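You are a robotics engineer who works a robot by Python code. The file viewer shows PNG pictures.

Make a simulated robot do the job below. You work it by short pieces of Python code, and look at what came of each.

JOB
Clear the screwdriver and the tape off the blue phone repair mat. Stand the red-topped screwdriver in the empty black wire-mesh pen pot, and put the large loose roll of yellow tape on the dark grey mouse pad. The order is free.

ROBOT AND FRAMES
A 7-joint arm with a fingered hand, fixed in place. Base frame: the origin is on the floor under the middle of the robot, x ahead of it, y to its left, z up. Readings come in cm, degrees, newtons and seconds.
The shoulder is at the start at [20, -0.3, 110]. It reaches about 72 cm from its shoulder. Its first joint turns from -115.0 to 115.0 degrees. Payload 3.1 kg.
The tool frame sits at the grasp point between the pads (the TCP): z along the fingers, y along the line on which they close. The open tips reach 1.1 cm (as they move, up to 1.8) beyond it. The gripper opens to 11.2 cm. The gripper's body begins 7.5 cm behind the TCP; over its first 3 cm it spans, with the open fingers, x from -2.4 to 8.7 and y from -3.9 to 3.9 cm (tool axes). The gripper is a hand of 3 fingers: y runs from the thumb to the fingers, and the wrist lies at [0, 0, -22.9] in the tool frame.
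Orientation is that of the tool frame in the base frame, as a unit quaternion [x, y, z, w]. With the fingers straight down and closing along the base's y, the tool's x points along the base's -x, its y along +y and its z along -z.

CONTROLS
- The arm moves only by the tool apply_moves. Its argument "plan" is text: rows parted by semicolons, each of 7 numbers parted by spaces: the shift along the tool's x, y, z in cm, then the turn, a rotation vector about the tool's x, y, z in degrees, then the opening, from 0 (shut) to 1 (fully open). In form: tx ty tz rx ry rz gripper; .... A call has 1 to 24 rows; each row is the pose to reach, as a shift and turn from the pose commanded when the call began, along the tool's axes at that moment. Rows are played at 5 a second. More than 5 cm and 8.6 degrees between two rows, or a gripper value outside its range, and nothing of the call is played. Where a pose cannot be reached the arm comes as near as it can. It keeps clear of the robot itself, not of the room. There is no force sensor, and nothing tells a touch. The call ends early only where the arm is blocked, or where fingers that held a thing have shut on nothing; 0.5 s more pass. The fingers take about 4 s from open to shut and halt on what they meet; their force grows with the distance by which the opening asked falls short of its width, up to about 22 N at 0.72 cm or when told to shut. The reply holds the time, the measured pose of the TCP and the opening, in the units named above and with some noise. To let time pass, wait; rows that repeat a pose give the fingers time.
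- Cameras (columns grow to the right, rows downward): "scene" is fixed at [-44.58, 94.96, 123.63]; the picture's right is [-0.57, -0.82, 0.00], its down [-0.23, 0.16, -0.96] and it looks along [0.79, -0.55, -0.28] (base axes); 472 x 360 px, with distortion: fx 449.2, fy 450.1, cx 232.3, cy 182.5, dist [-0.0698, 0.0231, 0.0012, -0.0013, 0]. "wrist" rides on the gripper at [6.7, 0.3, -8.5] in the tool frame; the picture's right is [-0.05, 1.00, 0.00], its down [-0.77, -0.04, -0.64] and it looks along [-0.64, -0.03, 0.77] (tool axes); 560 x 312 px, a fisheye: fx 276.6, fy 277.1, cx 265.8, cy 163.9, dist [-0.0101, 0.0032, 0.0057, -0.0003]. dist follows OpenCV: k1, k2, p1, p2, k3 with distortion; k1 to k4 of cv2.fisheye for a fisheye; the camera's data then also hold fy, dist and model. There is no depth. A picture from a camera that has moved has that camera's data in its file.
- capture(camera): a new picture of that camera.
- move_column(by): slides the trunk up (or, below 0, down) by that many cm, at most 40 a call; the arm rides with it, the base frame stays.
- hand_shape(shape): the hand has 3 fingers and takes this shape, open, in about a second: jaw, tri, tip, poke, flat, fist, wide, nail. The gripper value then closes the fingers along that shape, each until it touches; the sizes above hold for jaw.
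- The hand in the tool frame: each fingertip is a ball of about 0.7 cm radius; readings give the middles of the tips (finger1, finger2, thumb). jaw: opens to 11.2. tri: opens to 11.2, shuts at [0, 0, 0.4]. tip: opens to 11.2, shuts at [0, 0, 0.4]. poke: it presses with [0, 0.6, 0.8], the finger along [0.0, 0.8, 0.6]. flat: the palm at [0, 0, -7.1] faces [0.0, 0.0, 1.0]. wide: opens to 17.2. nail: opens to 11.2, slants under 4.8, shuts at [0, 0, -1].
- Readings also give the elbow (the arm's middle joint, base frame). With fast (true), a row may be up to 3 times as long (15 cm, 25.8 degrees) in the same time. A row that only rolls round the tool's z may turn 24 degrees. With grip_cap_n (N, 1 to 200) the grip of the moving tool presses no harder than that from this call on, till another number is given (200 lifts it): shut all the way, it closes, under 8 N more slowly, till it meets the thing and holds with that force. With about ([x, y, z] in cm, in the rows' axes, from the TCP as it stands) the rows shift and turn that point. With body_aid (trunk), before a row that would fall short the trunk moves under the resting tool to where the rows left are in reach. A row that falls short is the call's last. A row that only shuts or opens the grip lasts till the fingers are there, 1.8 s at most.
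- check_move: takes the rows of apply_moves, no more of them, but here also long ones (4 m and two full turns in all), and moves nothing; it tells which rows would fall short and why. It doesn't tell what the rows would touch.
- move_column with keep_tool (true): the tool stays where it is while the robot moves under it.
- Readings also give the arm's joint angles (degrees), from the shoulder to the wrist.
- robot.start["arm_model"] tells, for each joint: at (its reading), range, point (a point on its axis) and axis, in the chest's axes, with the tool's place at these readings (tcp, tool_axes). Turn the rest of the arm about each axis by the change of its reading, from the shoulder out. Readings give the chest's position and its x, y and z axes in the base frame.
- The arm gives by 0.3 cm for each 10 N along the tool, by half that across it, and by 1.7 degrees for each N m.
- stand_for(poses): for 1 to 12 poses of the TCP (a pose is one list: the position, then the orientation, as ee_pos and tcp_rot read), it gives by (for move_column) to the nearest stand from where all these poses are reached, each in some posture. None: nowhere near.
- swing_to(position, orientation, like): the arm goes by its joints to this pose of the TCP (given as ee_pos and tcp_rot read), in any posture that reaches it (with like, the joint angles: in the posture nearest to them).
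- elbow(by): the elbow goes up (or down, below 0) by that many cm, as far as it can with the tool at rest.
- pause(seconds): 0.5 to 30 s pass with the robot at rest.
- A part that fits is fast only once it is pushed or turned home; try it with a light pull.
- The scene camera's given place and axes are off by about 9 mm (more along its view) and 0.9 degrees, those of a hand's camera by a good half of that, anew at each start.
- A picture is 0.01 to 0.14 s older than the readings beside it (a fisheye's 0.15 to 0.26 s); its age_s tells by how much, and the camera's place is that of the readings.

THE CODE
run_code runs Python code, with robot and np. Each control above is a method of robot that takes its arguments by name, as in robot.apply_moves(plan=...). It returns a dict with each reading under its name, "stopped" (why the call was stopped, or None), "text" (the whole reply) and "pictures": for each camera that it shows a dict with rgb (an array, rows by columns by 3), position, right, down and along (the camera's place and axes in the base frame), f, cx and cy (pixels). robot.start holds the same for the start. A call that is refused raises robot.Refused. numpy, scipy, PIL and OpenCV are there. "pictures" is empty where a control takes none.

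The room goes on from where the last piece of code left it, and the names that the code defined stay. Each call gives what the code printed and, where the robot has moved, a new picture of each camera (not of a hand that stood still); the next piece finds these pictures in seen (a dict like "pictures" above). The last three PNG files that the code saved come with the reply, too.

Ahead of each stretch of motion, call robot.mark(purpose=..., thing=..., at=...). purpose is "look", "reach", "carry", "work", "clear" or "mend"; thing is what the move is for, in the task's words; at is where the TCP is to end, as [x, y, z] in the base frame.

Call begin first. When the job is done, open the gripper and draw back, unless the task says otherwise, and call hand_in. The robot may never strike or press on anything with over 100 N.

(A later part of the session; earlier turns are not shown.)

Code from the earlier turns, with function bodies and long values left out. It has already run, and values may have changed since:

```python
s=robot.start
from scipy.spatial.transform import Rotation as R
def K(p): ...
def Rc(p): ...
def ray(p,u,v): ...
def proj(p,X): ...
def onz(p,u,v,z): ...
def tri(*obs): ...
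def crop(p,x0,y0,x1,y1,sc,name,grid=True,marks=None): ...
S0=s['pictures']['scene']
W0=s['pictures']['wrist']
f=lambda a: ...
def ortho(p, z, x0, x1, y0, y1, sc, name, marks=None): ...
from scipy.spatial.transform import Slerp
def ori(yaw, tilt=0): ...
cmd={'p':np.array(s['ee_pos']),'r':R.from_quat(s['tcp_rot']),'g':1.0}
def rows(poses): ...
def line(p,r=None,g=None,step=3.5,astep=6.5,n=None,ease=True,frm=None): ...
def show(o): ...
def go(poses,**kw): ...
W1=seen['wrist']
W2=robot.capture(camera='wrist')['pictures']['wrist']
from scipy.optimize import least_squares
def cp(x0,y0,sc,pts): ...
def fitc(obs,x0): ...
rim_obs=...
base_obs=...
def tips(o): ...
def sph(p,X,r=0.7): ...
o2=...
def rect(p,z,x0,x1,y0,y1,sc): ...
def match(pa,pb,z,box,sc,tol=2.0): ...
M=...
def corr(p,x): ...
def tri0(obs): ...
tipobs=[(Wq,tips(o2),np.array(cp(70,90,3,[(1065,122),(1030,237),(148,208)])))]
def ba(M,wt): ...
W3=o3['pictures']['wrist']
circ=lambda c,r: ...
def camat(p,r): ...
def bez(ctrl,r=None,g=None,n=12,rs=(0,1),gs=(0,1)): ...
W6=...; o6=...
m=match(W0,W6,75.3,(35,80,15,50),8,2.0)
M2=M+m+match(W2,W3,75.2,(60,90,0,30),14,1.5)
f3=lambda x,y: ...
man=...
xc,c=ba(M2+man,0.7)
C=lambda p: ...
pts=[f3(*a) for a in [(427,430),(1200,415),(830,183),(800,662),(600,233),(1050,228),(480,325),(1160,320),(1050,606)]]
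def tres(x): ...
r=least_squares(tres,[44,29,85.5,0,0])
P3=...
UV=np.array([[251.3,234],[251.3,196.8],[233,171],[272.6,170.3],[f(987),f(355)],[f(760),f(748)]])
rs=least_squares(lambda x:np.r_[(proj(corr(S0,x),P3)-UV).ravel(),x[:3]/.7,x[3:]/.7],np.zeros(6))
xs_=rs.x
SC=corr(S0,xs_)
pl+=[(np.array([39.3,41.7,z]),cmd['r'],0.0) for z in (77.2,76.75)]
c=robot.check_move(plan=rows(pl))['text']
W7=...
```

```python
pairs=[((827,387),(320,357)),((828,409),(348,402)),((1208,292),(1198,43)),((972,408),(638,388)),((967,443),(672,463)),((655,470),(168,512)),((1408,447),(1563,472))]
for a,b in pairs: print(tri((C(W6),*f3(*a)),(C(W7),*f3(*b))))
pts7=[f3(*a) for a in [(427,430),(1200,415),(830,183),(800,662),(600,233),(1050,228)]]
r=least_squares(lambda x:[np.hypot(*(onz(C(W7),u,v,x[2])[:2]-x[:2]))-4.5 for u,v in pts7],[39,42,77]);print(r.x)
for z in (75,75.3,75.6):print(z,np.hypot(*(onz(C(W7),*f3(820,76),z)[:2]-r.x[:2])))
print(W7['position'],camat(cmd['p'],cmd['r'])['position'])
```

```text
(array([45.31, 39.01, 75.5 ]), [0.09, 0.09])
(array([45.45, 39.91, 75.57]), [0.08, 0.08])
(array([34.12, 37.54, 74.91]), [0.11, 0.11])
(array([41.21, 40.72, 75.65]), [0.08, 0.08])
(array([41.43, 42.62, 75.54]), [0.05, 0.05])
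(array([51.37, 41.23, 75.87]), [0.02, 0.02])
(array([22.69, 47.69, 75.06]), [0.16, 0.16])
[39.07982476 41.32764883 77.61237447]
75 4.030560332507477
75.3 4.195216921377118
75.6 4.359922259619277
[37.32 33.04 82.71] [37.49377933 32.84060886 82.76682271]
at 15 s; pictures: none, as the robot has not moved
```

```python
robot.mark(purpose='clear',thing='large loose roll of yellow tape',at=[39.3,41.3,79.5])
r_=cmd['r']
o=go([(np.array([39.3,41.7,76.62]),r_,0.0),(np.array([39.3,41.7,76.62]),r_,0.94),(np.array([39.3,41.7,77.1]),r_,0.94),(np.array([39.3,41.6,78.1]),r_,0.94),(np.array([39.3,41.3,79.8]),r_,0.94)])
W8=robot.capture(camera='wrist')['pictures']['wrist'];o8=o
crop(W8,0,0,560,312,2,'a.png',grid=False)
if o['gripper_width']>10 and not o['stopped']:
    robot.mark(purpose='reach',thing='red-topped screwdriver',at=[47.7,29.3,76.5])
    o=go(bez([[40,39.5,84],[47,30,84],[47.7,29.3,80.5]],ori(25.7,0),g=0.36,n=10,gs=(0.15,1)))
    W9=robot.capture(camera='wrist')['pictures']['wrist'];o9=o
    crop(W9,140,0,420,280,4,'b.png',marks=np.vstack([sph(C(W9),X) for X in tips(o)]))
```

```text
{'stopped': None, 'clock': 17.9, 'ee_pos': [39.34, 41.26, 79.67], 'tcp_rot': [-0.636, 0.756, 0.102, 0.12], 'gripper_width': 10.61, 'fingertips': [[1.04, 5.98, 0.49], [-1.04, 5.89, 0.51], [0.04, -6.09, 0.41]], 'joint angles': [-6.3, -54.5, 41.6, 90.7, 11.6, 30.9, -118.3], 'elbow': [28.93, 17.13, 114.42], 'chest position': [0.12, 0.26, 99.06]}
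err [ 0.04 -0.04 -0.13] [0.13 0.07 0.16]
{'stopped': None, 'clock': 20.4, 'ee_pos': [47.7, 29.22, 80.41], 'tcp_rot': [-0.22, 0.975, 0.002, -0.001], 'gripper_width': 4.32, 'fingertips': [[0.98, 2.92, 0.43], [-1.03, 2.89, 0.43], [0.02, -2.92, 0.38]], 'joint angles': [-9.7, -34.1, 41.8, 84.9, 0.3, 53.1, -71.7], 'elbow': [32.68, 14.89, 114.67], 'chest position': [0.15, 0.23, 99.06]}
err [ 0.   -0.08 -0.09] [ 0.2   0.16 -0.27]
at 20 s; pictures: scene, wrist, a.png, b.png
```

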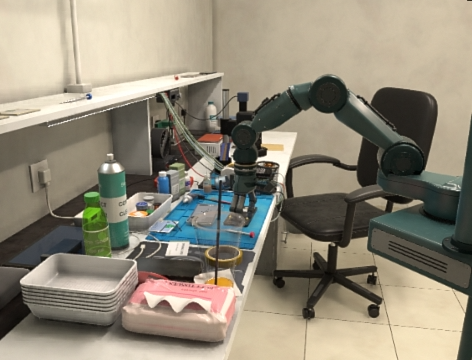

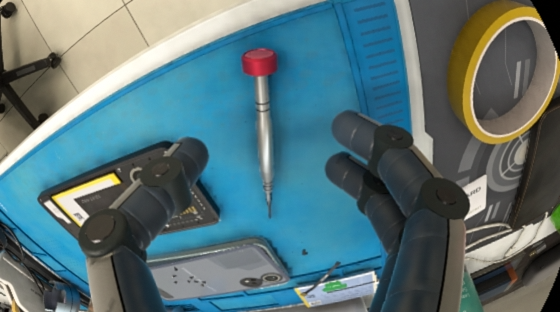

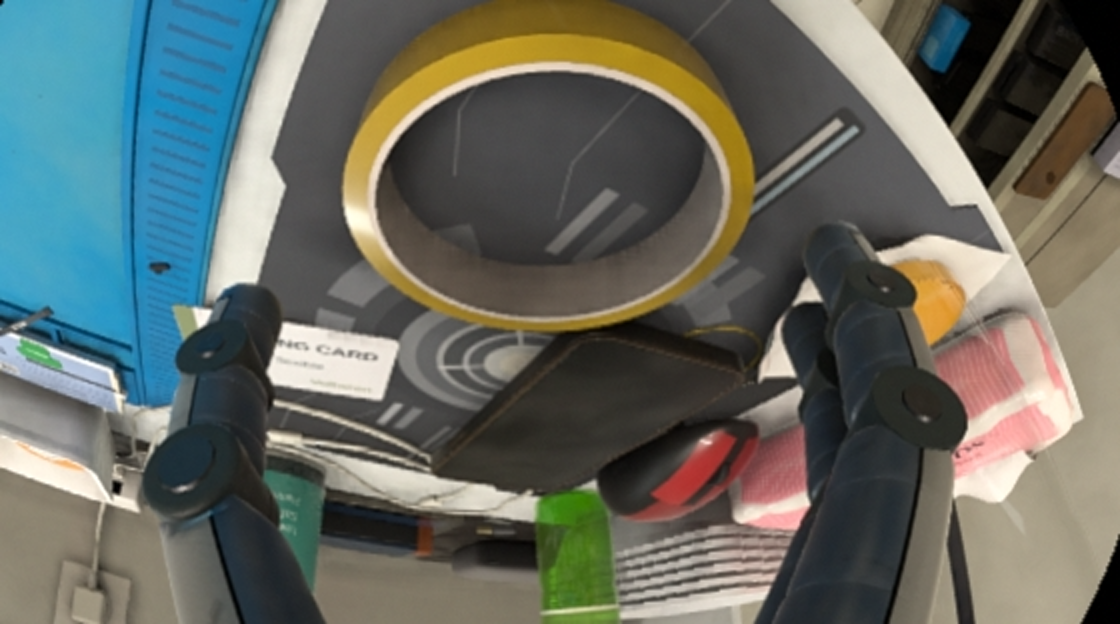

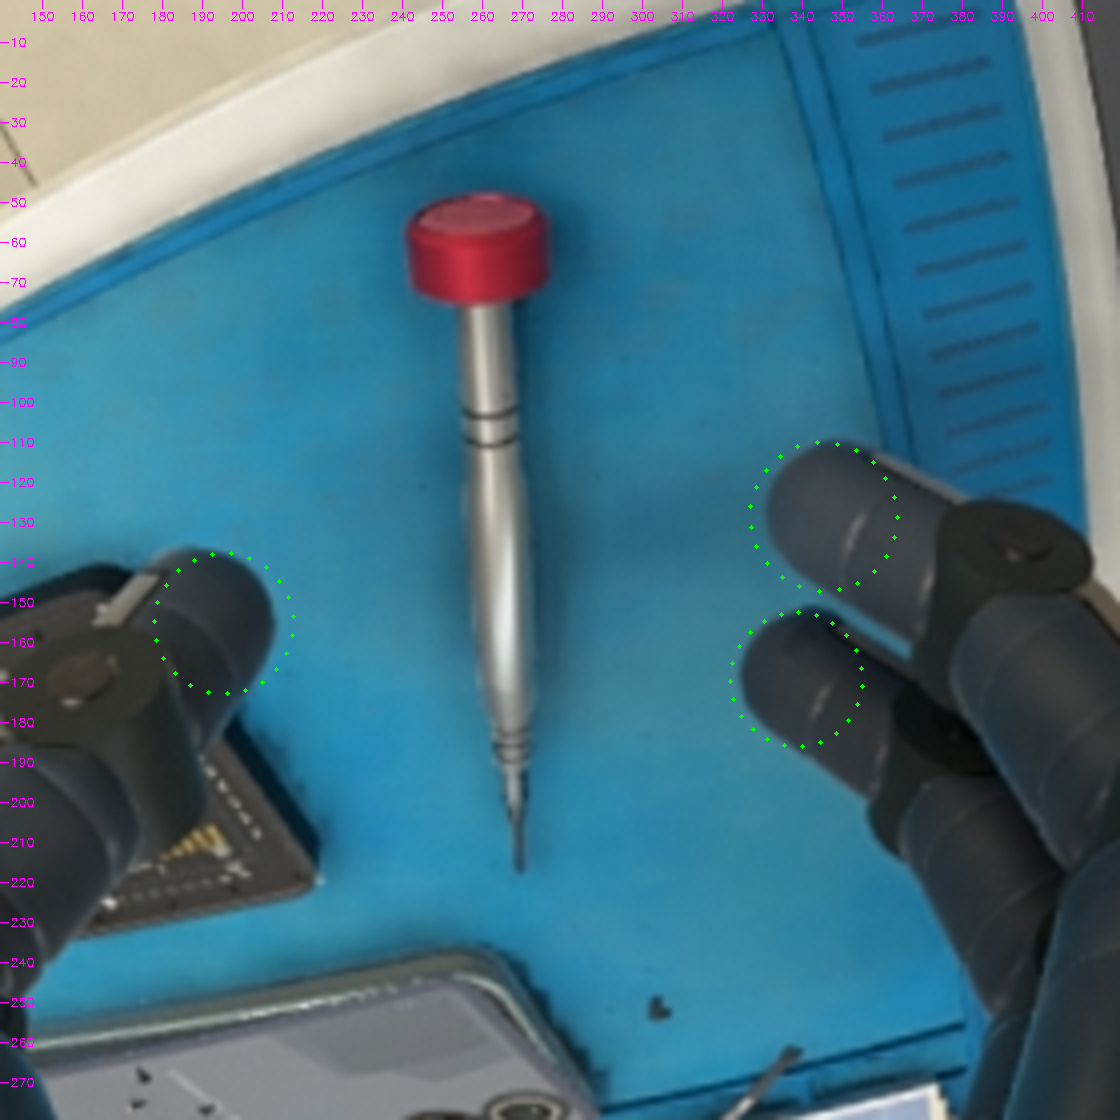

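```python
g9=lambda x,y:cp(140,0,4,[(x,y)])[0]
tipobs=[tipobs[0],(W9,tips(o9),np.array([g9(841,516),g9(808,677),g9(203,619)]))]
rt=least_squares(lambda x:np.r_[np.concatenate([(proj(corr(p,x),T)-uv).ravel()/1.5 for p,T,uv in tipobs]),x[:3]/[.3,.3,.6],x[3:]/.15],np.zeros(6));xt=rt.x;print(xt.round(2),rt.fun[:12].round(1))
for x in (xc,xt):
    C=lambda p:corr(p,x)
    print('--')
    tip=tri((C(W0),382.8,115.2),(C(W6),*f3(404,328)),(C(W9),*g9(519,872)));cap=tri((C(W0),364.2,57),(C(W9),*g9(479,248)))
    print(tip,cap)
    for nm,a,z in (('end',(477,216),76.1),('capc',(479,248),76.05),('ring',(490,420),75.9),('mid',(500,580),75.75),('neck',(511,745),75.55),('tip',(519,872),75.35)):
        print(nm,onz(C(W9),*g9(*a),z).round(2))
    for a,b,z in (((407,250),(551,246),76.05),((458,350),(515,348),75.95),((470,580),(535,578),75.75)):
        print('w',np.linalg.norm(onz(C(W9),*g9(*a),z)-onz(C(W9),*g9(*b),z)).round(2))
    print('rim',fitc([(C(p),q) for p,q in rim_obs],[74,0,86,4]),'base',fitc([(C(p),q) for p,q in base_obs],[74,0,77,4]))
```

```text
[-0.17 -0.02  1.   -0.01  0.04 -0.11] [ 1.2  0.   0.3 -0.6  1.   1.7 -1.3 -1.3 -0.8  0.4  0.1 -0.1]
--
(array([55.68, 32.86, 76.05]), [0.12, 0.07, 0.11]) (array([45.29, 27.82, 77.16]), [0.06, 0.06])
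end [45.33 27.77 76.1 ]
capc [45.7  27.95 76.05]
ring [47.84 28.97 75.9 ]
mid [50.22 30.1  75.75]
neck [53.32 31.59 75.55]
tip [56.49 33.1  75.35]
w 1.68
w 0.7
w 0.92
rim (array([ 7.448e+01, -4.000e-02,  8.554e+01,  4.110e+00]), np.float64(0.195)) base (array([75.06,  0.5 , 76.96,  4.15]), np.float64(0.231))
--
(array([55.48, 32.81, 76.17]), [0.21, 0.25, 0.1]) (array([45.81, 28.09, 76.02]), [0.07, 0.07])
end [45.51 27.92 76.1 ]
capc [45.88 28.09 76.05]
ring [47.95 29.08 75.9 ]
mid [50.25 30.18 75.75]
neck [53.26 31.63 75.55]
tip [56.32 33.11 75.35]
w 1.63
w 0.68
w 0.9
rim (array([ 7.467e+01, -3.000e-02,  8.537e+01,  4.070e+00]), np.float64(0.247)) base (array([75.19,  0.54, 76.9 ,  4.11]), np.float64(0.291))
at 20 s; pictures: none, as the robot has not moved
```

```python
C=lambda p:corr(p,xt)
robot.mark(purpose='reach',thing='red-topped screwdriver',at=[48.1,29.17,76.52])
r_=ori(25.9,0)
o=go([(np.array([47.9,29.25,79.2]),r_,0.30),(np.array([48.05,29.2,77.9]),r_,0.25),(np.array([48.1,29.17,77.0]),r_,0.19),(np.array([48.1,29.17,76.52]),r_,0.19)])
W10=robot.capture(camera='wrist')['pictures']['wrist'];o10=o
crop(W10,170,60,370,290,5,'b.png',marks=np.vstack([sph(C(W10),X) for X in tips(o)]))
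```

```text
{'stopped': None, 'clock': 21.7, 'ee_pos': [48.17, 29.21, 76.47], 'tcp_rot': [-0.221, 0.975, 0.002, 0.0], 'gripper_width': 2.26, 'fingertips': [[0.98, 1.74, 0.42], [-1.01, 1.79, 0.34], [0.02, -1.81, 0.3]], 'joint angles': [-9.6, -33.7, 47.8, 84.5, 0.3, 47.4, -72.4], 'elbow': [34.12, 15.71, 112.29], 'chest position': [0.16, 0.24, 99.06]}
err [ 0.07  0.04 -0.05] [ 0.22  0.05 -0.36]
at 22 s; pictures: scene, wrist, b.png
```

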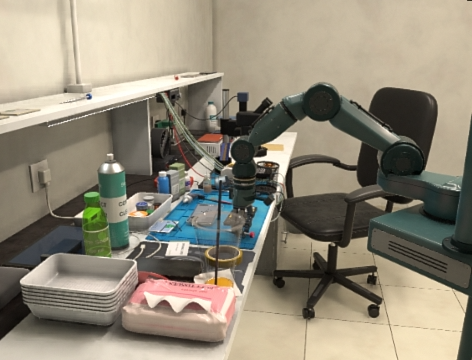

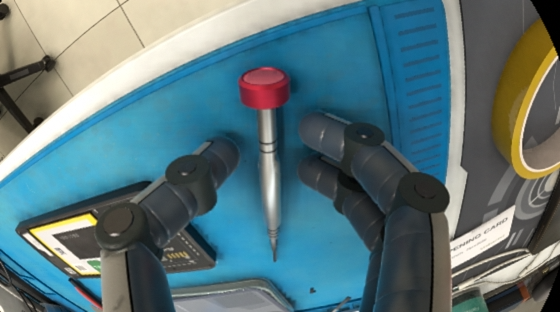

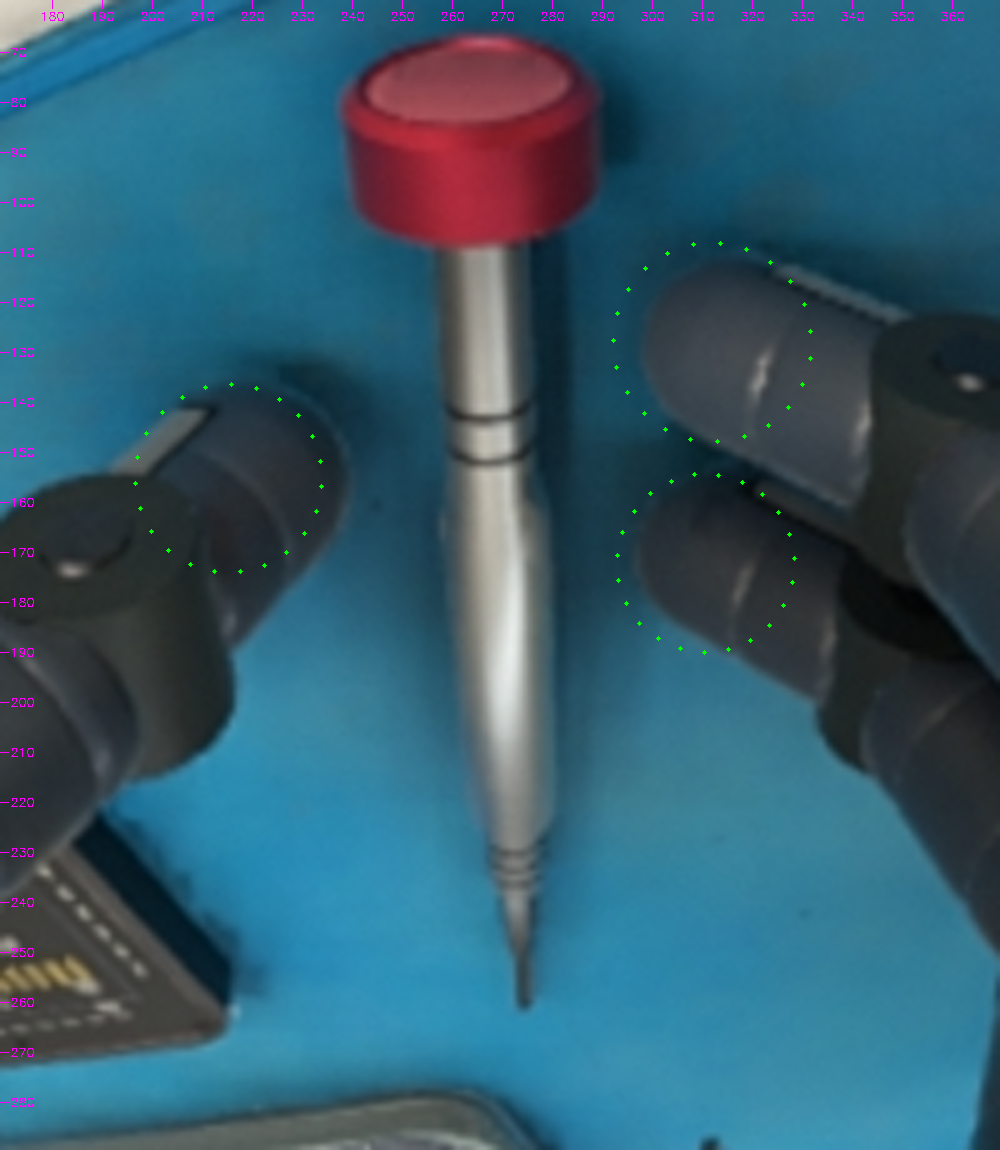

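```python
g10=lambda x,y:cp(170,60,5,[(x,y)])[0]
print(tips(o10).round(2))
print('tip',tri((C(W9),*g9(519,872)),(C(W10),*g10(525,1008))))
print('dot',tri((C(W9),*g9(423,487)),(C(W10),*g10(376,506))))
print('screw',tri((C(W9),*g9(657,1008)),(C(W10),312,290.5)))
print('ring',tri((C(W9),*g9(490,416)),(C(W10),*g10(489,420))))
print('end',tri((C(W9),*g9(477,216)),(C(W10),*g10(468,85))))
for z in (75.6,75.8,76,76.2):
    print(z,np.linalg.norm(onz(C(W9),*g9(407,235),z)-onz(C(W9),*g9(551,231),z)).round(3),np.linalg.norm(onz(C(W10),*g10(341,115),z)-onz(C(W10),*g10(602,105),z)).round(3))
```

```text
[[46.54 30.36 76.06]
 [48.31 31.26 76.14]
 [48.93 27.57 76.16]]
tip (array([56.22, 33.18, 75.39]), [0.11, 0.11])
dot (array([49.61, 28.85, 75.1 ]), [0.08, 0.08])
screw (array([59.21, 37.66, 75.51]), [0.11, 0.11])
ring (array([47.71, 29.07, 76.21]), [0.08, 0.08])
end (array([45.46, 27.97, 76.15]), [0.07, 0.07])
75.6 1.679 1.744
75.8 1.652 1.703
76 1.625 1.663
76.2 1.599 1.622
at 22 s; pictures: none, as the robot has not moved
```

```python
robot.mark(purpose='reach',thing='red-topped screwdriver',at=[48.1,29.17,76.38])
o=go([(np.array([48.1,29.17,76.38]),r_,0.15),(np.array([48.1,29.17,76.38]),r_,0.0)],grip_cap_n=9)
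W11=robot.capture(camera='wrist')['pictures']['wrist'];o11=o
crop(W11,170,60,370,290,4,'b.png')
```

```text
{'stopped': None, 'clock': 23.2, 'ee_pos': [48.21, 29.23, 76.47], 'tcp_rot': [-0.221, 0.975, 0.002, 0.001], 'gripper_width': 0.32, 'fingertips': [[0.98, 0.8, 0.44], [-0.96, 0.88, 0.38], [-0.02, -0.74, 0.31]], 'joint angles': [-9.7, -33.6, 48.0, 84.2, 0.3, 47.5, -72.5], 'elbow': [34.17, 15.85, 112.25], 'chest position': [0.18, 0.2, 98.98]}
err [0.11 0.06 0.09] [ 0.25 -0.06 -0.36]
at 23 s; pictures: scene, wrist, b.png
```

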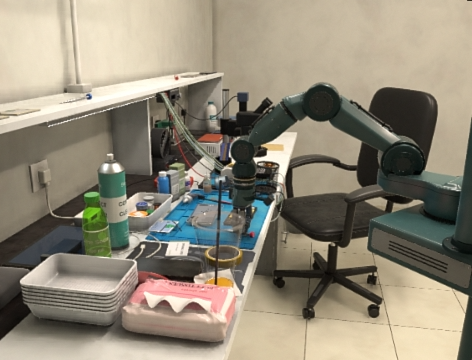

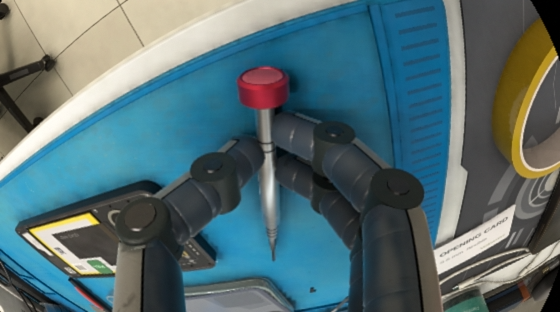

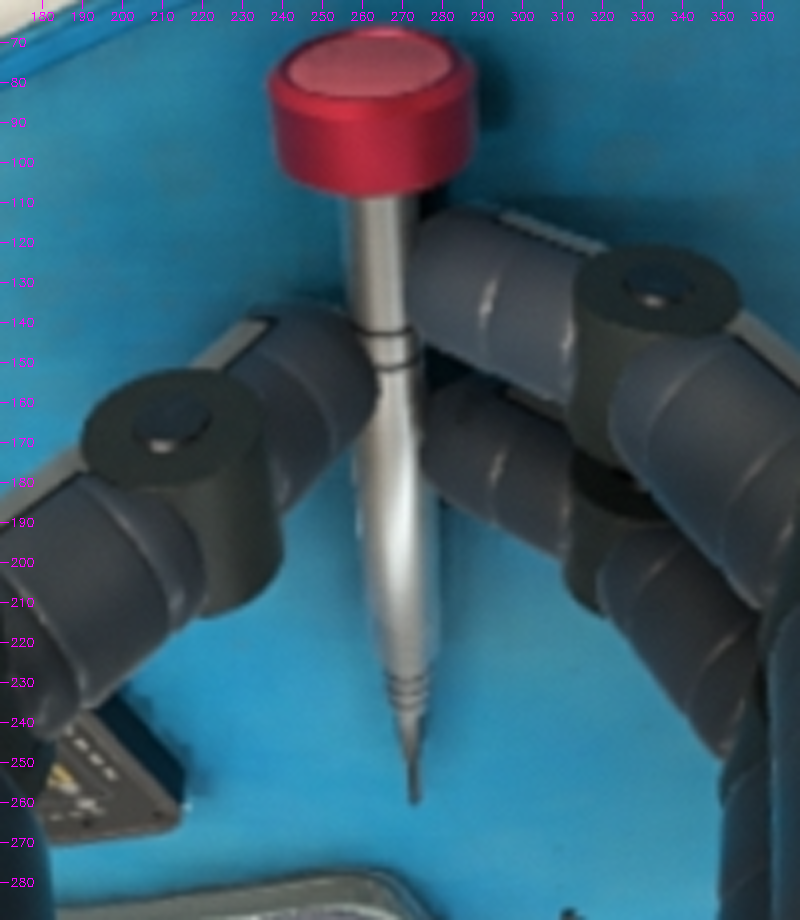

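```python
robot.mark(purpose='carry',thing='red-topped screwdriver',at=[48.1,29.17,79])
o=go([(np.array([48.1,29.17,z]),r_,0.0) for z in (76.8,77.5,78.3,79.0)])
W12=robot.capture(camera='wrist')['pictures']['wrist'];o12=o
crop(W12,170,60,370,290,4,'b.png')
def carry(end,yaw1,tilt1,n=24):
    P=[cmd['p'],np.array([49,28,92.]),np.array([64,10,98.]),np.array(end,float)];out=[]
    for i in range(1,n+1):
        u=i/n;t=0.6*u+0.4*(3*u*u-2*u**3);Q=P
        while len(Q)>1: Q=[a+(b-a)*t for a,b in zip(Q[:-1],Q[1:])]
        w=np.ones(n);w[0]=w[-1]=0.4;w[1]=w[-2]=0.75;tr=w[:i].sum()/w.sum()
        out.append((Q[0],ori(25.9+(yaw1-25.9)*tr,tilt1*tr),0.0))
    return out
pl=carry([76,1.3,96.5],-140,-60)
print(robot.check_move(plan=rows(pl))['text'])
print(np.array([p+r.apply([-9.1,0,1.1]) for p,r,g in pl]).round(1)[1::2]);print(pl[-1][1].as_matrix().round(2))
```

```text
{'stopped': None, 'clock': 24.7, 'ee_pos': [48.1, 29.14, 79.02], 'tcp_rot': [-0.221, 0.975, 0.002, 0.0], 'gripper_width': 0.13, 'fingertips': [[1.04, 0.44, 0.24], [-1.0, 0.24, 0.4], [0.06, -0.15, 0.01]], 'joint angles': [-9.8, -33.4, 44.2, 84.1, 0.3, 51.5, -72.4], 'elbow': [33.59, 15.12, 113.86], 'chest position': [0.22, 0.23, 98.98]}
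err [ 0.   -0.03  0.02] [ 0.22  0.05 -0.36]
would fall short: row 13, 14, 15, 16, 17, 18 (row 13: the arm is stretched; short by 1.0 cm and 3.0 degrees; another posture of the arm reaches the last pose; with body_aid the robot looks for a place from which the rows are in reach)
fingertips at the last pose, as now bent (base frame): [[76.7, 1.4, 97.2], [76.0, 0.9, 95.4], [75.8, 1.4, 96.4]]
[[57.  31.5 79.6]
 [58.  28.3 81.3]
 [58.8 24.6 83.1]
 [59.7 20.4 84.9]
 [60.7 16.1 86.4]
 [61.9 11.9 87.7]
 [63.3  8.1 88.6]
 [65.1  4.9 89. ]
 [67.   2.5 89.1]
 [69.1  0.8 88.9]
 [71.2 -0.1 88.5]
 [73.2 -1.  88.1]]
[[ 0.38  0.64  0.66]
 [ 0.32 -0.77  0.56]
 [ 0.87  0.   -0.5 ]]
at 25 s; pictures: scene, wrist, b.png
```

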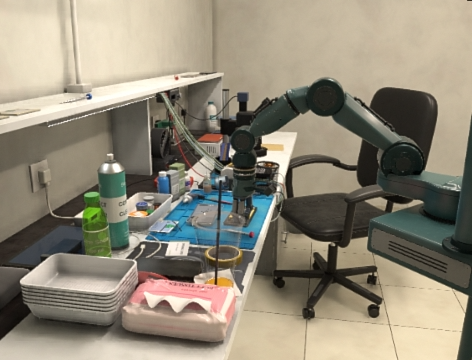

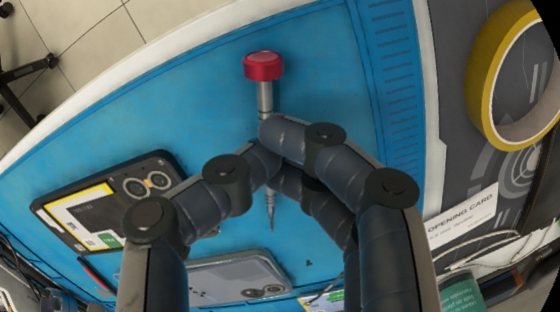

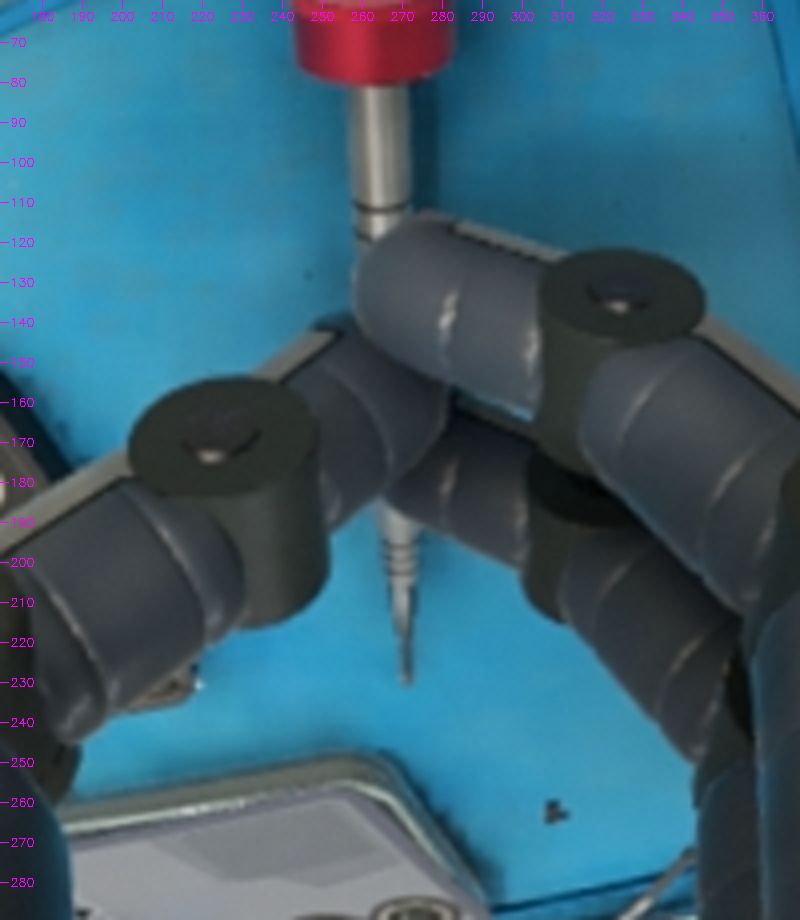

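```python
robot.mark(purpose='mend',thing='red-topped screwdriver',at=[48.1,29.17,78])
o=robot.hand_shape(shape='nail');print(o['text']);cmd['g']=1.0
o=go([(np.array([48.1,29.17,z]),r_,0.18) for z in (78.8,78.6,78.4,78.2,78.0,77.8,77.6,77.4)])
W13=robot.capture(camera='wrist')['pictures']['wrist'];o13=o
crop(W13,120,40,420,290,4,'b.png',marks=np.vstack([sph(C(W13),X) for X in tips(o)]))
```

```text
clock: 25.6
ee_pos: [48.1, 29.14, 79.0]
tcp_rot: [-0.221, 0.975, 0.002, 0.0]
gripper_width: 11.12
shape: nail
fingertips: [[0.97, 5.73, 0.56], [-0.94, 5.9, 0.6], [0.0, -5.97, 0.51]]
joint angles: [-9.8, -33.4, 44.2, 84.1, 0.3, 51.5, -72.4]
elbow: [33.59, 15.12, 113.86]
trunk travel left (down, up): [-56.7, 42.3]
chest position: [0.23, 0.24, 98.98]
chest axes: [[1.0, 0.0, -0.0017], [0.0, 1.0, -0.0024], [0.0017, 0.0024, 1.0]]
{'stopped': None, 'clock': 27.7, 'ee_pos': [48.0, 29.19, 77.46], 'tcp_rot': [-0.221, 0.975, 0.002, 0.0], 'gripper_width': 2.35, 'fingertips': [[1.03, 1.77, -1.04], [-1.07, 1.72, -0.95], [-0.11, -2.03, -1.08]], 'joint angles': [-9.6, -33.9, 46.2, 85.1, 0.3, 48.5, -72.3], 'elbow': [33.8, 15.49, 112.7], 'chest position': [0.22, 0.24, 98.98]}
err [-0.1   0.02  0.06] [ 0.22  0.05 -0.36]
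at 28 s; pictures: scene, wrist, b.png
```

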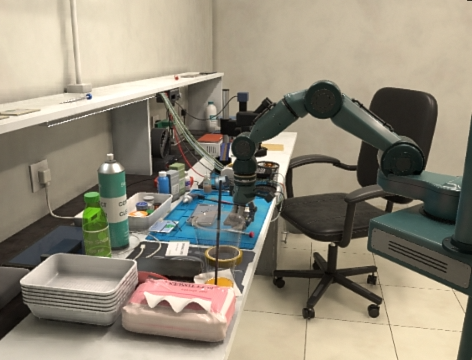

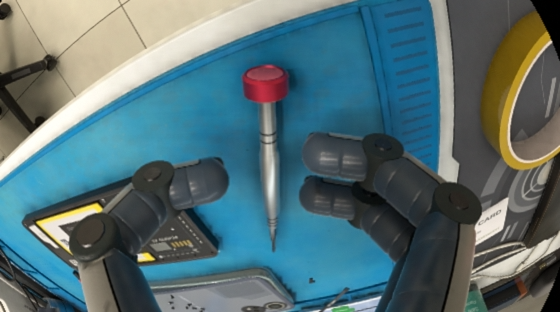

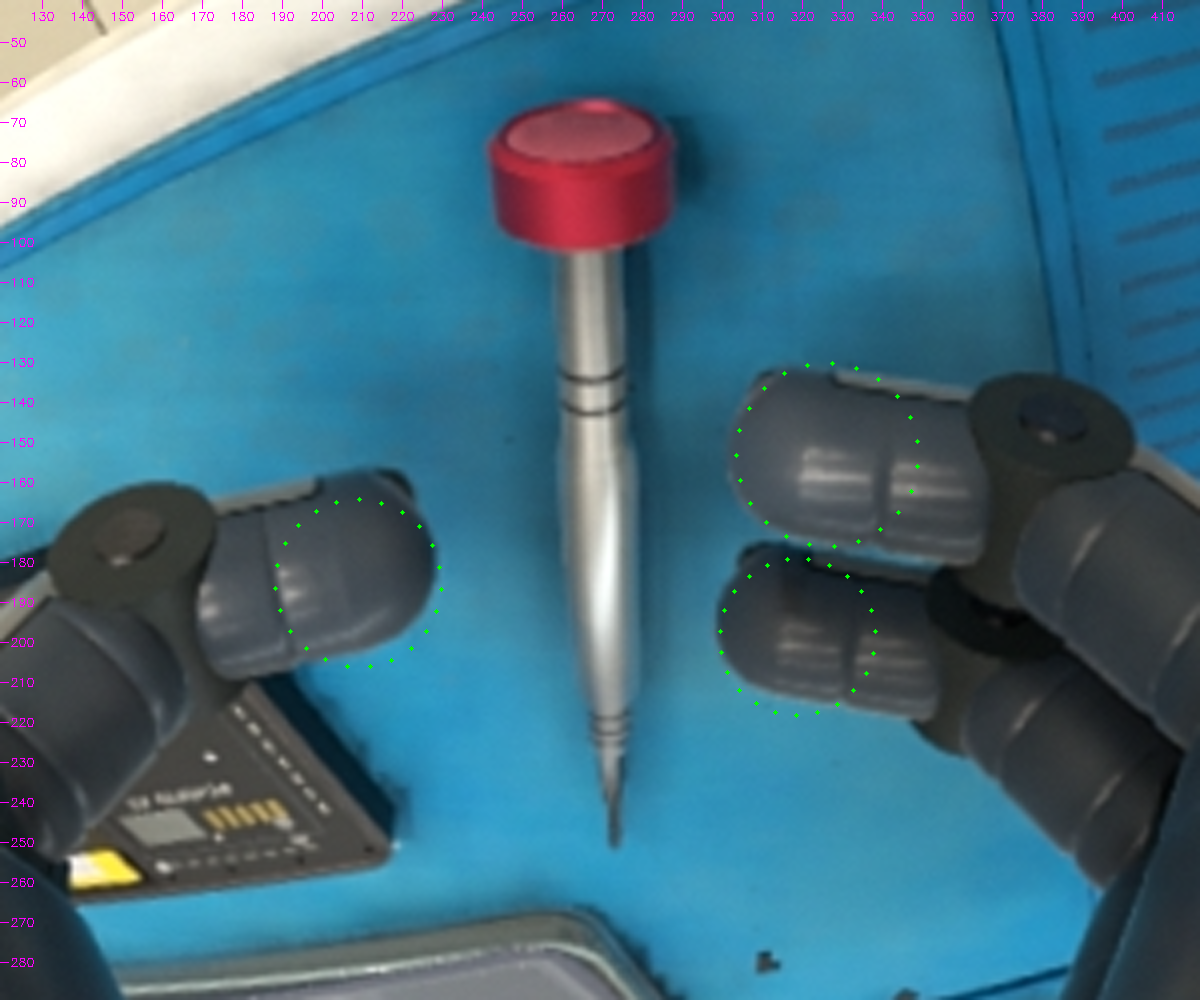

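```python
robot.mark(purpose='reach',thing='red-topped screwdriver',at=[48.1,29.2,74.8])
o=go([(np.array([48.1,29.2,z]),r_,0.18) for z in (76.5,75.7,75.15,74.8)])
W14=robot.capture(camera='wrist')['pictures']['wrist'];o14=o
crop(W14,120,40,420,300,4,'b.png',marks=np.vstack([sph(C(W14),X) for X in tips(o)]))
```

```text
{'stopped': None, 'clock': 28.8, 'ee_pos': [47.96, 29.11, 75.0], 'tcp_rot': [-0.221, 0.975, 0.002, 0.0], 'gripper_width': 2.05, 'fingertips': [[0.94, 1.56, -1.0], [-1.07, 1.72, -0.95], [0.01, -1.88, -1.22]], 'joint angles': [-9.6, -33.8, 49.9, 85.1, 0.3, 44.8, -72.3], 'elbow': [34.39, 16.26, 111.6], 'chest position': [0.19, 0.21, 98.99]}
err [-0.14 -0.09  0.2 ] [ 0.22  0.05 -0.36]
at 29 s; pictures: scene, wrist, b.png
```

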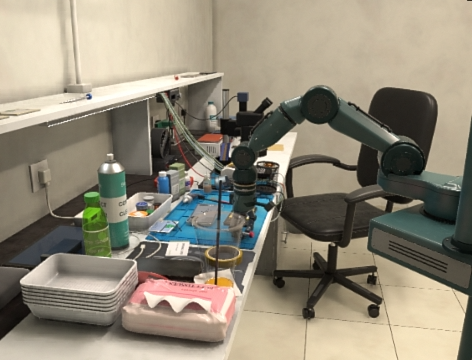

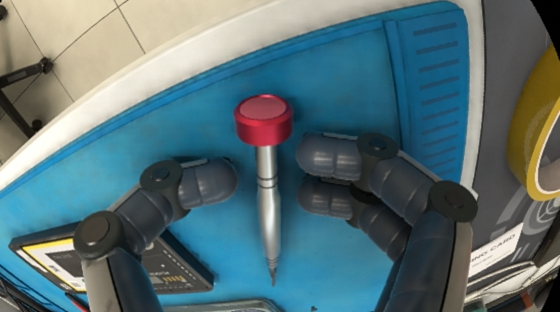

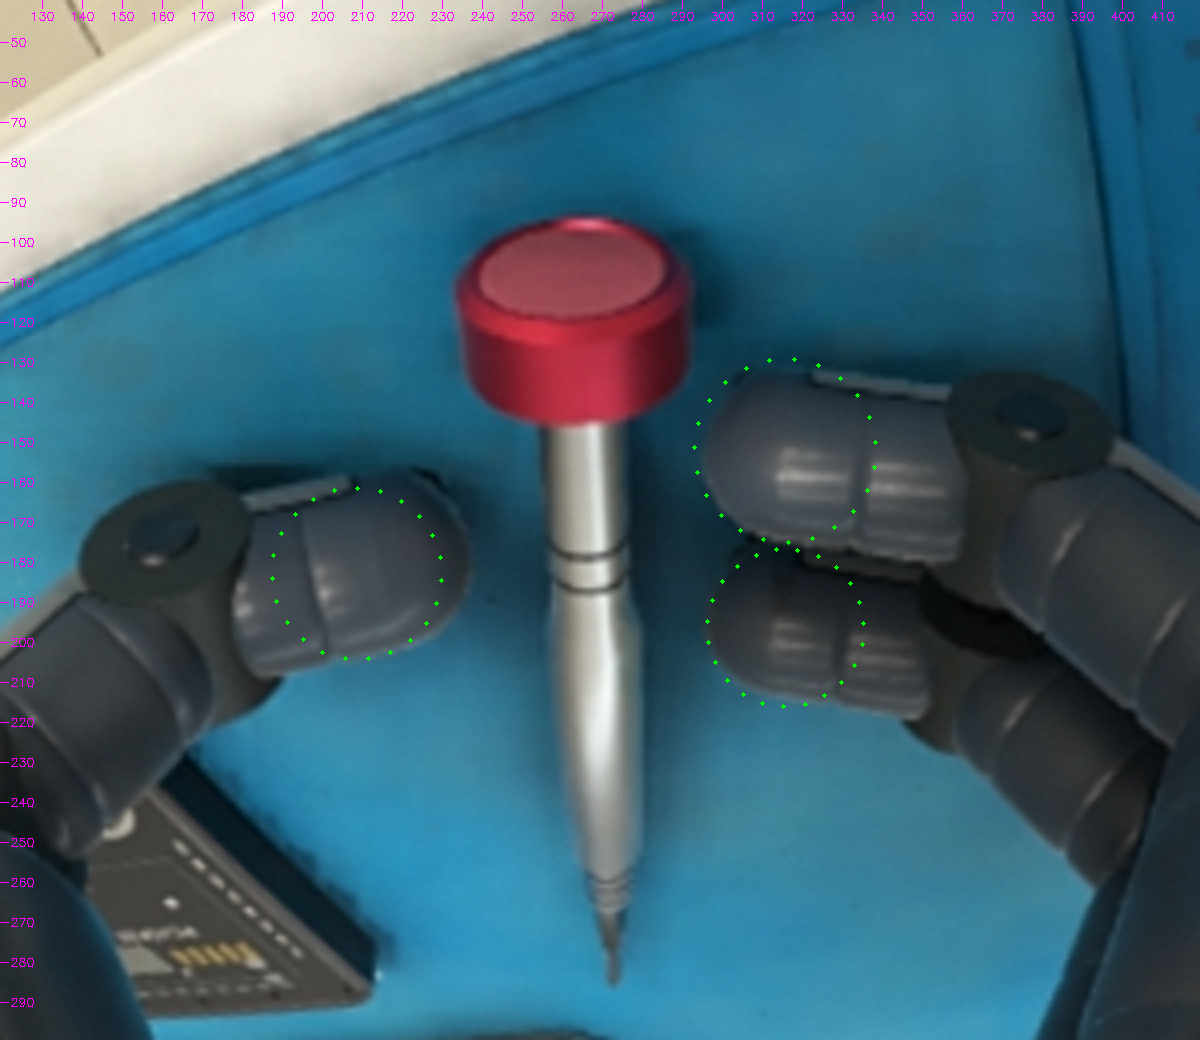

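```python
def rel(pa,pb,z=75.2):
    m=match(C(pa),C(pb),z,(36,62,20,48),25,0.8)
    m=[ob for ob in m if onz(*ob[0],z)[1]>33 and 40<onz(*ob[0],z)[0]]
    X=np.array([onz(*ob[0],z) for ob in m]);uv=np.array([ob[1][1:] for ob in m])
    def res(t):
        q=C(pb);q['position']=q['position']+t;return (proj(q,X)-uv).ravel()
    r=least_squares(res,np.zeros(3),loss='soft_l1',f_scale=.5);return r.x,len(m)
def capblob(p):
    im=p['rgb'].astype(int);m=((im[...,0]-im[...,2])>8)&((im[...,0]-im[...,1])>25);m[:,:200]=0;m[:,330:]=0;m[200:]=0
    v,u=np.nonzero(m);return u.mean(),v.mean(),m.sum()
for nm,p,oo,zc in (('9',W9,o9,80.5),('10',W10,o10,76.52),('11',W11,o11,76.38),('12',W12,o12,79),('13',W13,o13,77.4),('14',W14,o14,74.8)):
    u,v,a=capblob(p)
    try: t,n=rel(W13,p)
    except Exception as e: t,n=np.zeros(3),0
    print(nm,zc,oo['ee_pos'],(np.array(oo['ee_pos'])+t).round(2),n,onz(C(p),u,v,76.05).round(2),round(v,1),round(1000/np.sqrt(a),2))
```

```text
9 80.5 [47.7, 29.22, 80.41] [47.69 29.27 80.23] 23 [45.91 28.09 76.05] 62.2 35.09
10 76.52 [48.17, 29.21, 76.47] [48.27 29.13 76.36] 30 [45.81 28.22 76.05] 88.1 23.81
11 76.38 [48.21, 29.23, 76.47] [48.18 29.05 76.42] 25 [45.86 28.22 76.05] 87.8 23.68
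12 79 [48.1, 29.14, 79.02] [48.1  29.29 78.88] 23 [46.08 28.11 76.05] 65.9 31.22
13 77.4 [48.0, 29.19, 77.46] [48.   29.19 77.46] 322 [45.93 28.15 76.05] 83.8 26.5
14 74.8 [47.96, 29.11, 75.0] [47.84 29.06 75.02] 6 [46.01 28.19 76.05] 120.4 20.1
at 29 s; pictures: none, as the robot has not moved
```

```python
robot.mark(purpose='reach',thing='red-topped screwdriver',at=[48.1,29.2,74.72])
o=go([(np.array([48.1,29.2,74.72]),r_,0.0)],grip_cap_n=5)
W15=robot.capture(camera='wrist')['pictures']['wrist'];o15=o
crop(W15,120,40,420,300,4,'b.png');print(capblob(W14),capblob(W15))
```

```text
{'stopped': None, 'clock': 30.4, 'ee_pos': [48.01, 29.23, 74.9], 'tcp_rot': [-0.221, 0.975, 0.001, 0.001], 'gripper_width': 0.46, 'fingertips': [[1.0, 0.69, -1.05], [-0.94, 0.73, -1.0], [0.06, -1.05, -1.07]], 'joint angles': [-9.8, -33.6, 50.2, 84.6, 0.4, 44.9, -72.4], 'elbow': [34.8, 16.31, 111.66], 'chest position': [0.18, 0.22, 98.98]}
err [-0.09  0.03  0.18] [ 0.14 -0.09 -0.36]
(np.float64(263.16720516962846), np.float64(120.35662358642972), np.int64(2476)) (np.float64(260.706764027671), np.float64(118.20061491160645), np.int64(2602))
at 30 s; pictures: scene, wrist, b.png
```

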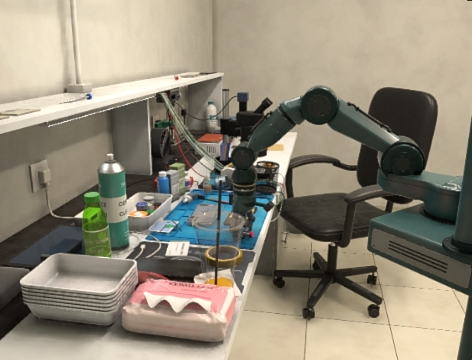

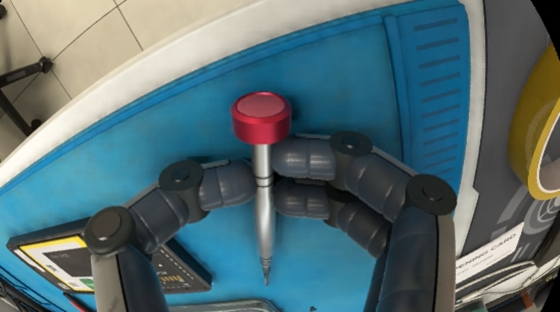

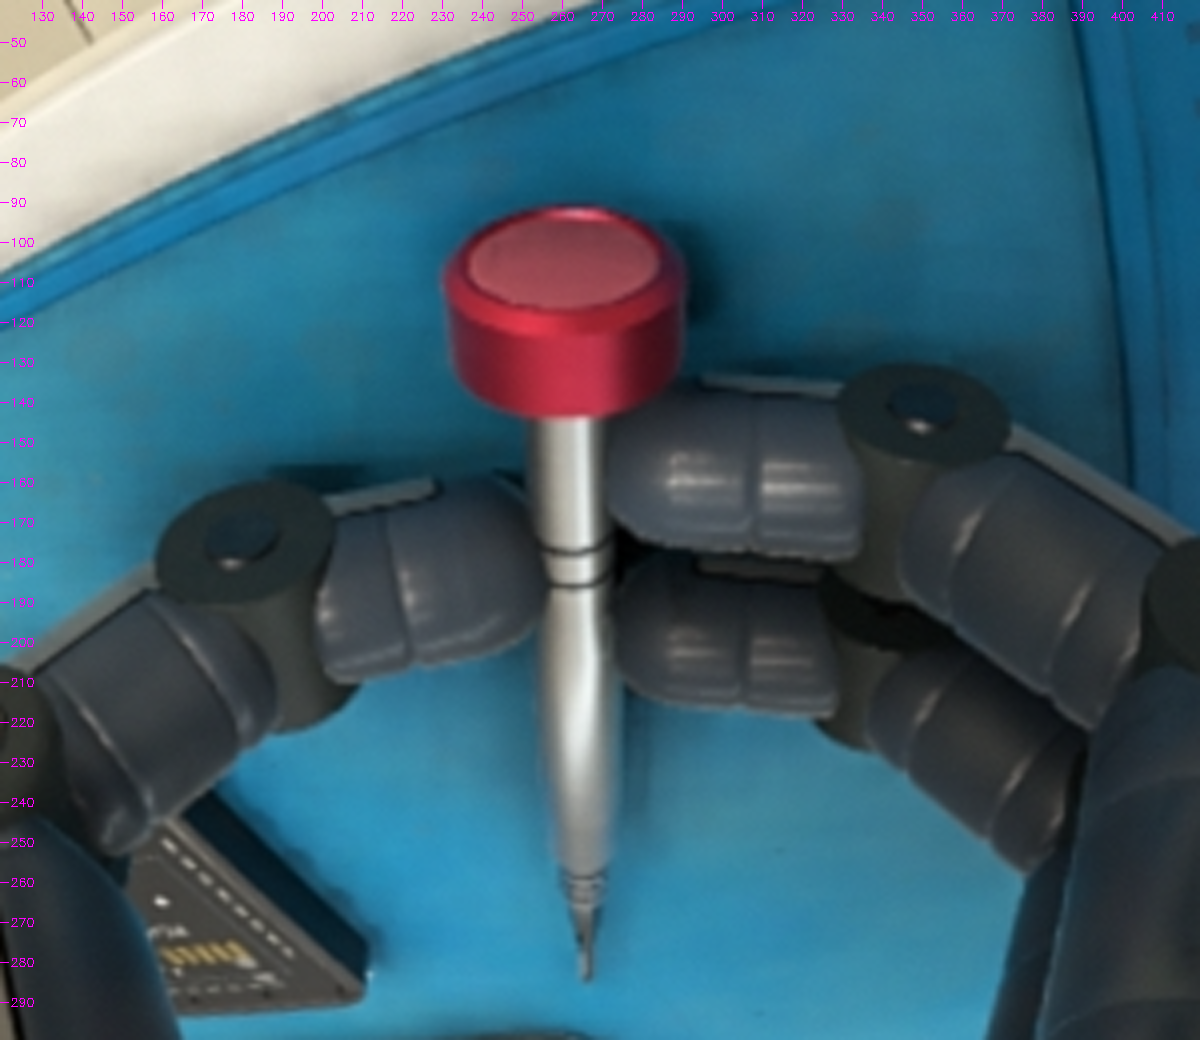

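```python
robot.mark(purpose='carry',thing='red-topped screwdriver',at=[48.1,29.2,77.8])
o=go([(np.array([48.1,29.2,z]),r_,0.0) for z in (75.4,76.2,77.0,77.8)])
W16=robot.capture(camera='wrist')['pictures']['wrist'];o16=o
crop(W16,120,40,420,310,4,'b.png');print(capblob(W16))
```

```text
{'stopped': None, 'clock': 31.6, 'ee_pos': [48.16, 29.25, 77.73], 'tcp_rot': [-0.221, 0.975, 0.001, 0.0], 'gripper_width': 0.33, 'fingertips': [[1.0, 0.69, -1.05], [-0.94, 0.73, -1.0], [0.06, -1.05, -1.07]], 'joint angles': [-9.9, -33.4, 46.1, 84.4, 0.3, 49.3, -72.5], 'elbow': [33.86, 15.51, 112.85], 'chest position': [0.23, 0.24, 98.98]}
err [ 0.06  0.05 -0.07] [ 0.11  0.03 -0.36]
(np.float64(259.4820336391437), np.float64(117.15711009174312), np.int64(2616))
at 32 s; pictures: scene, wrist, b.png
```

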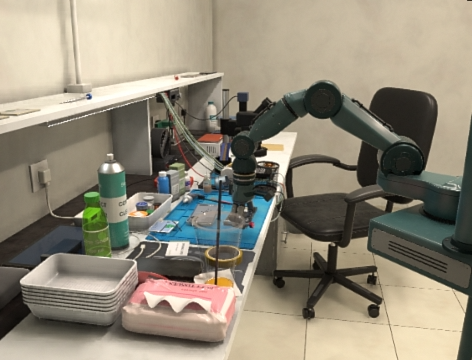

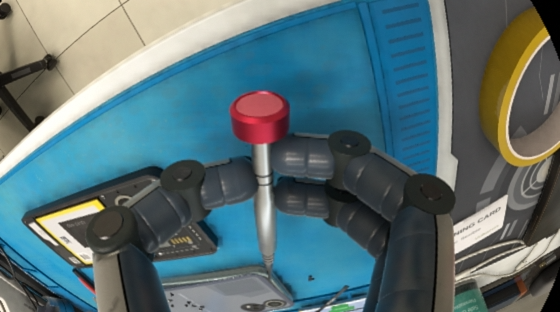

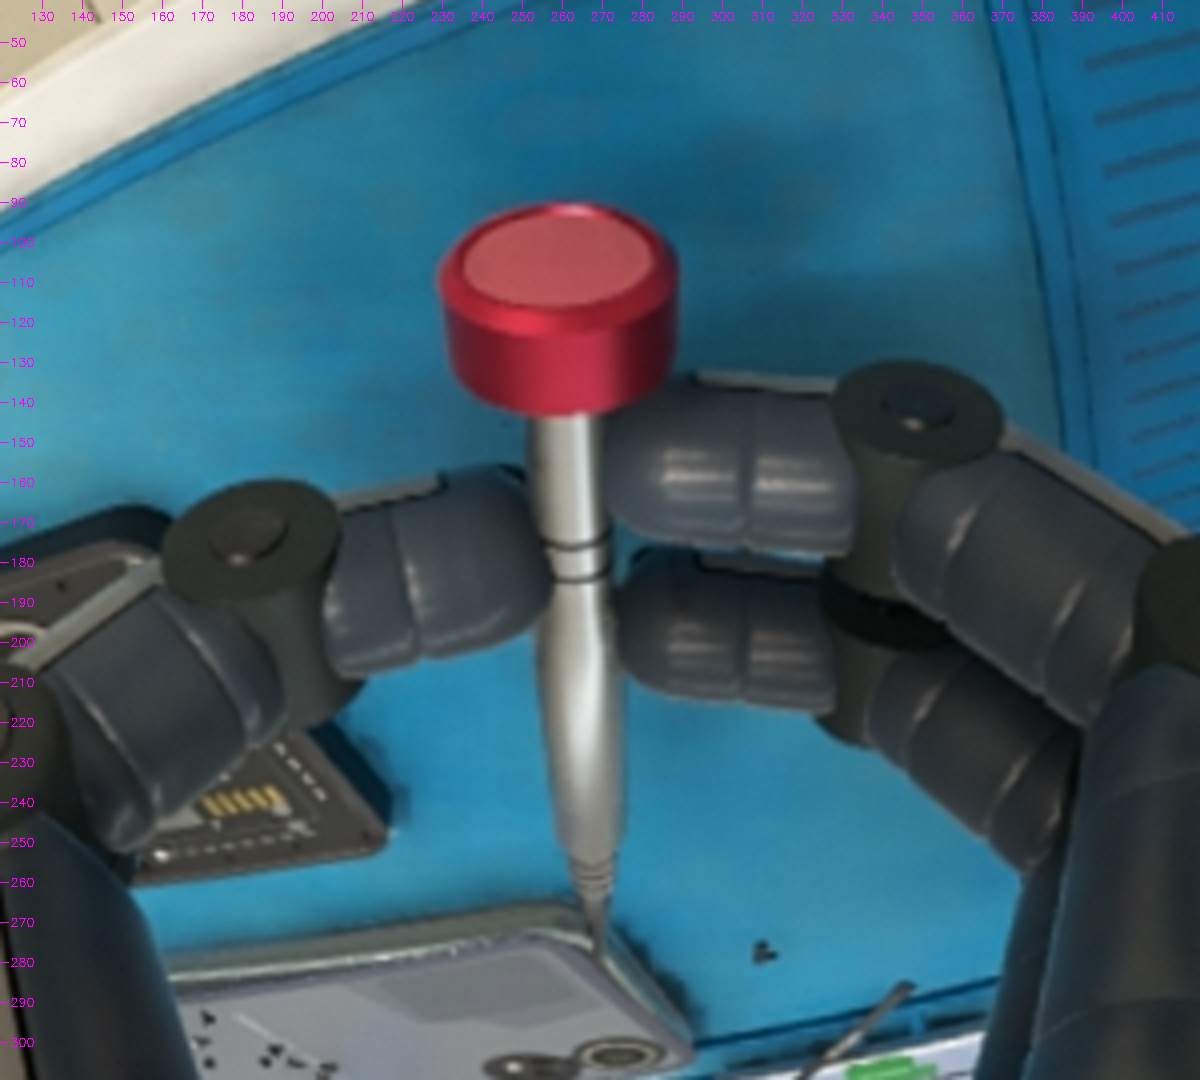

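```python
def carry(end,yaw1,tilt1,n=24):
    P=[cmd['p'],np.array([50,27,84.]),np.array([60,15,93.]),np.array(end,float)];out=[]
    wy=np.interp(np.arange(n),[0,2,12,20,23],[0.4,1,1,0.7,0.3]);wt=np.interp(np.arange(n),[0,6,14,20,23],[0,0.15,0.8,1,0.45])
    for i in range(1,n+1):
        u=i/n;t=0.6*u+0.4*(3*u*u-2*u**3);Q=P
        while len(Q)>1: Q=[a+(b-a)*t for a,b in zip(Q[:-1],Q[1:])]
        out.append((Q[0],ori(25.9+(yaw1-25.9)*wy[:i].sum()/wy.sum(),tilt1*wt[:i].sum()/wt.sum()),0.0))
    return out
for yaw in (-135,-140,-145):
    pl=carry([76,2,96.0],yaw,-60)
    print(yaw,robot.check_move(plan=rows(pl))['text'])
    print(np.round([np.degrees((a[1].inv()*b[1]).magnitude()) for a,b in zip(pl[:-1],pl[1:])],1))
    w=np.array([p+r.apply([0,0,-22.9]) for p,r,g in pl]);print(np.hypot(np.hypot(w[:,0]-6,w[:,1])-14,w[:,2]-99).round(1))
pl=carry([76,2,96.0],-140,-60)
print(np.array([np.r_[p,p+r.apply([-9.2,0,0]),p+r.apply([0,0,-22.9])] for p,r,g in pl]).round(1)[1::2])
for d in (160,167,175): o_,dd=ray(SC,268,100);print(o_+d*dd)
print(tri((SC,252,151),(C(W1),288,193)))
```

```text
-135 every row is in reach
fingertips at the last pose, as now bent (base frame): [[76.2, 1.2, 97.3], [75.6, 0.5, 95.5], [74.6, 2.0, 96.5]]
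[5.6 8.  8.  8.  8.  8.1 8.1 8.2 8.3 8.4 8.5 8.6 8.5 8.4 8.2 8.1 7.9 7.8
 7.6 7.5 6.1 4.7 3.3]
[37.3 37.5 37.7 37.9 38.3 38.7 39.2 39.8 40.5 41.2 42.  42.7 43.3 43.9
 44.3 44.6 44.7 44.7 44.5 44.2 43.7 43.5 43.7 44.1]
-140 every row is in reach
fingertips at the last pose, as now bent (base frame): [[76.1, 1.2, 97.3], [75.4, 0.5, 95.5], [74.6, 2.1, 96.5]]
[5.8 8.3 8.3 8.3 8.3 8.3 8.4 8.4 8.5 8.6 8.7 8.9 8.7 8.6 8.4 8.3 8.1 7.9
 7.8 7.6 6.2 4.8 3.3]
[37.3 37.5 37.7 37.9 38.3 38.7 39.2 39.8 40.4 41.1 41.8 42.5 43.  43.5
 43.8 43.9 43.9 43.8 43.5 43.1 42.5 42.2 42.3 42.7]
-145 every row is in reach
fingertips at the last pose, as now bent (base frame): [[76.1, 1.2, 97.3], [75.3, 0.5, 95.5], [74.6, 2.3, 96.5]]
[6.  8.5 8.5 8.5 8.5 8.6 8.6 8.7 8.7 8.8 9.  9.1 8.9 8.8 8.6 8.4 8.2 8.1
 7.9 7.8 6.3 4.9 3.4]
[37.3 37.5 37.7 37.9 38.3 38.7 39.1 39.7 40.4 41.  41.7 42.3 42.7 43.1
 43.3 43.3 43.2 42.9 42.5 42.  41.3 41.  41.1 41.4]
[[ 48.5  28.7  78.9  57.3  31.4  78.9  48.6  28.7 101.8]
 [ 49.2  27.9  80.3  58.4  27.9  80.2  49.5  27.9 103.2]
 [ 50.4  26.6  82.   59.2  24.   81.7  51.1  26.3 104.9]
 [ 52.   24.7  84.   59.7  19.8  83.4  53.3  23.9 106.8]
 [ 54.1  22.4  86.   60.1  15.5  84.9  56.   20.2 108.7]
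 [ 56.8  19.6  88.1  60.4  11.4  86.1  58.8  15.2 110.5]
 [ 59.8  16.6  90.1  61.    8.   87.1  60.8   9.1 111.7]
 [ 63.1  13.3  91.9  62.1   5.2  87.6  61.8   2.9 112.2]
 [ 66.6  10.1  93.4  64.    3.1  87.9  61.8  -2.5 111.9]
 [ 70.1   7.   94.6  66.5   1.6  88.   61.1  -6.7 110.6]
 [ 73.3   4.2  95.4  69.6   0.4  87.9  60.3  -9.2 108.7]
 [ 76.    2.   96.   72.5  -1.   88.   60.8 -10.7 107.4]]
[ 79.48121115  -3.42822132 107.07444805]
[ 84.91779802  -7.77886786 106.35653586]
[ 91.13104015 -12.75103534 105.53606478]
(array([90.59, -4.98, 86.63]), [0.0, 0.0])
at 32 s; pictures: scene, wrist
```

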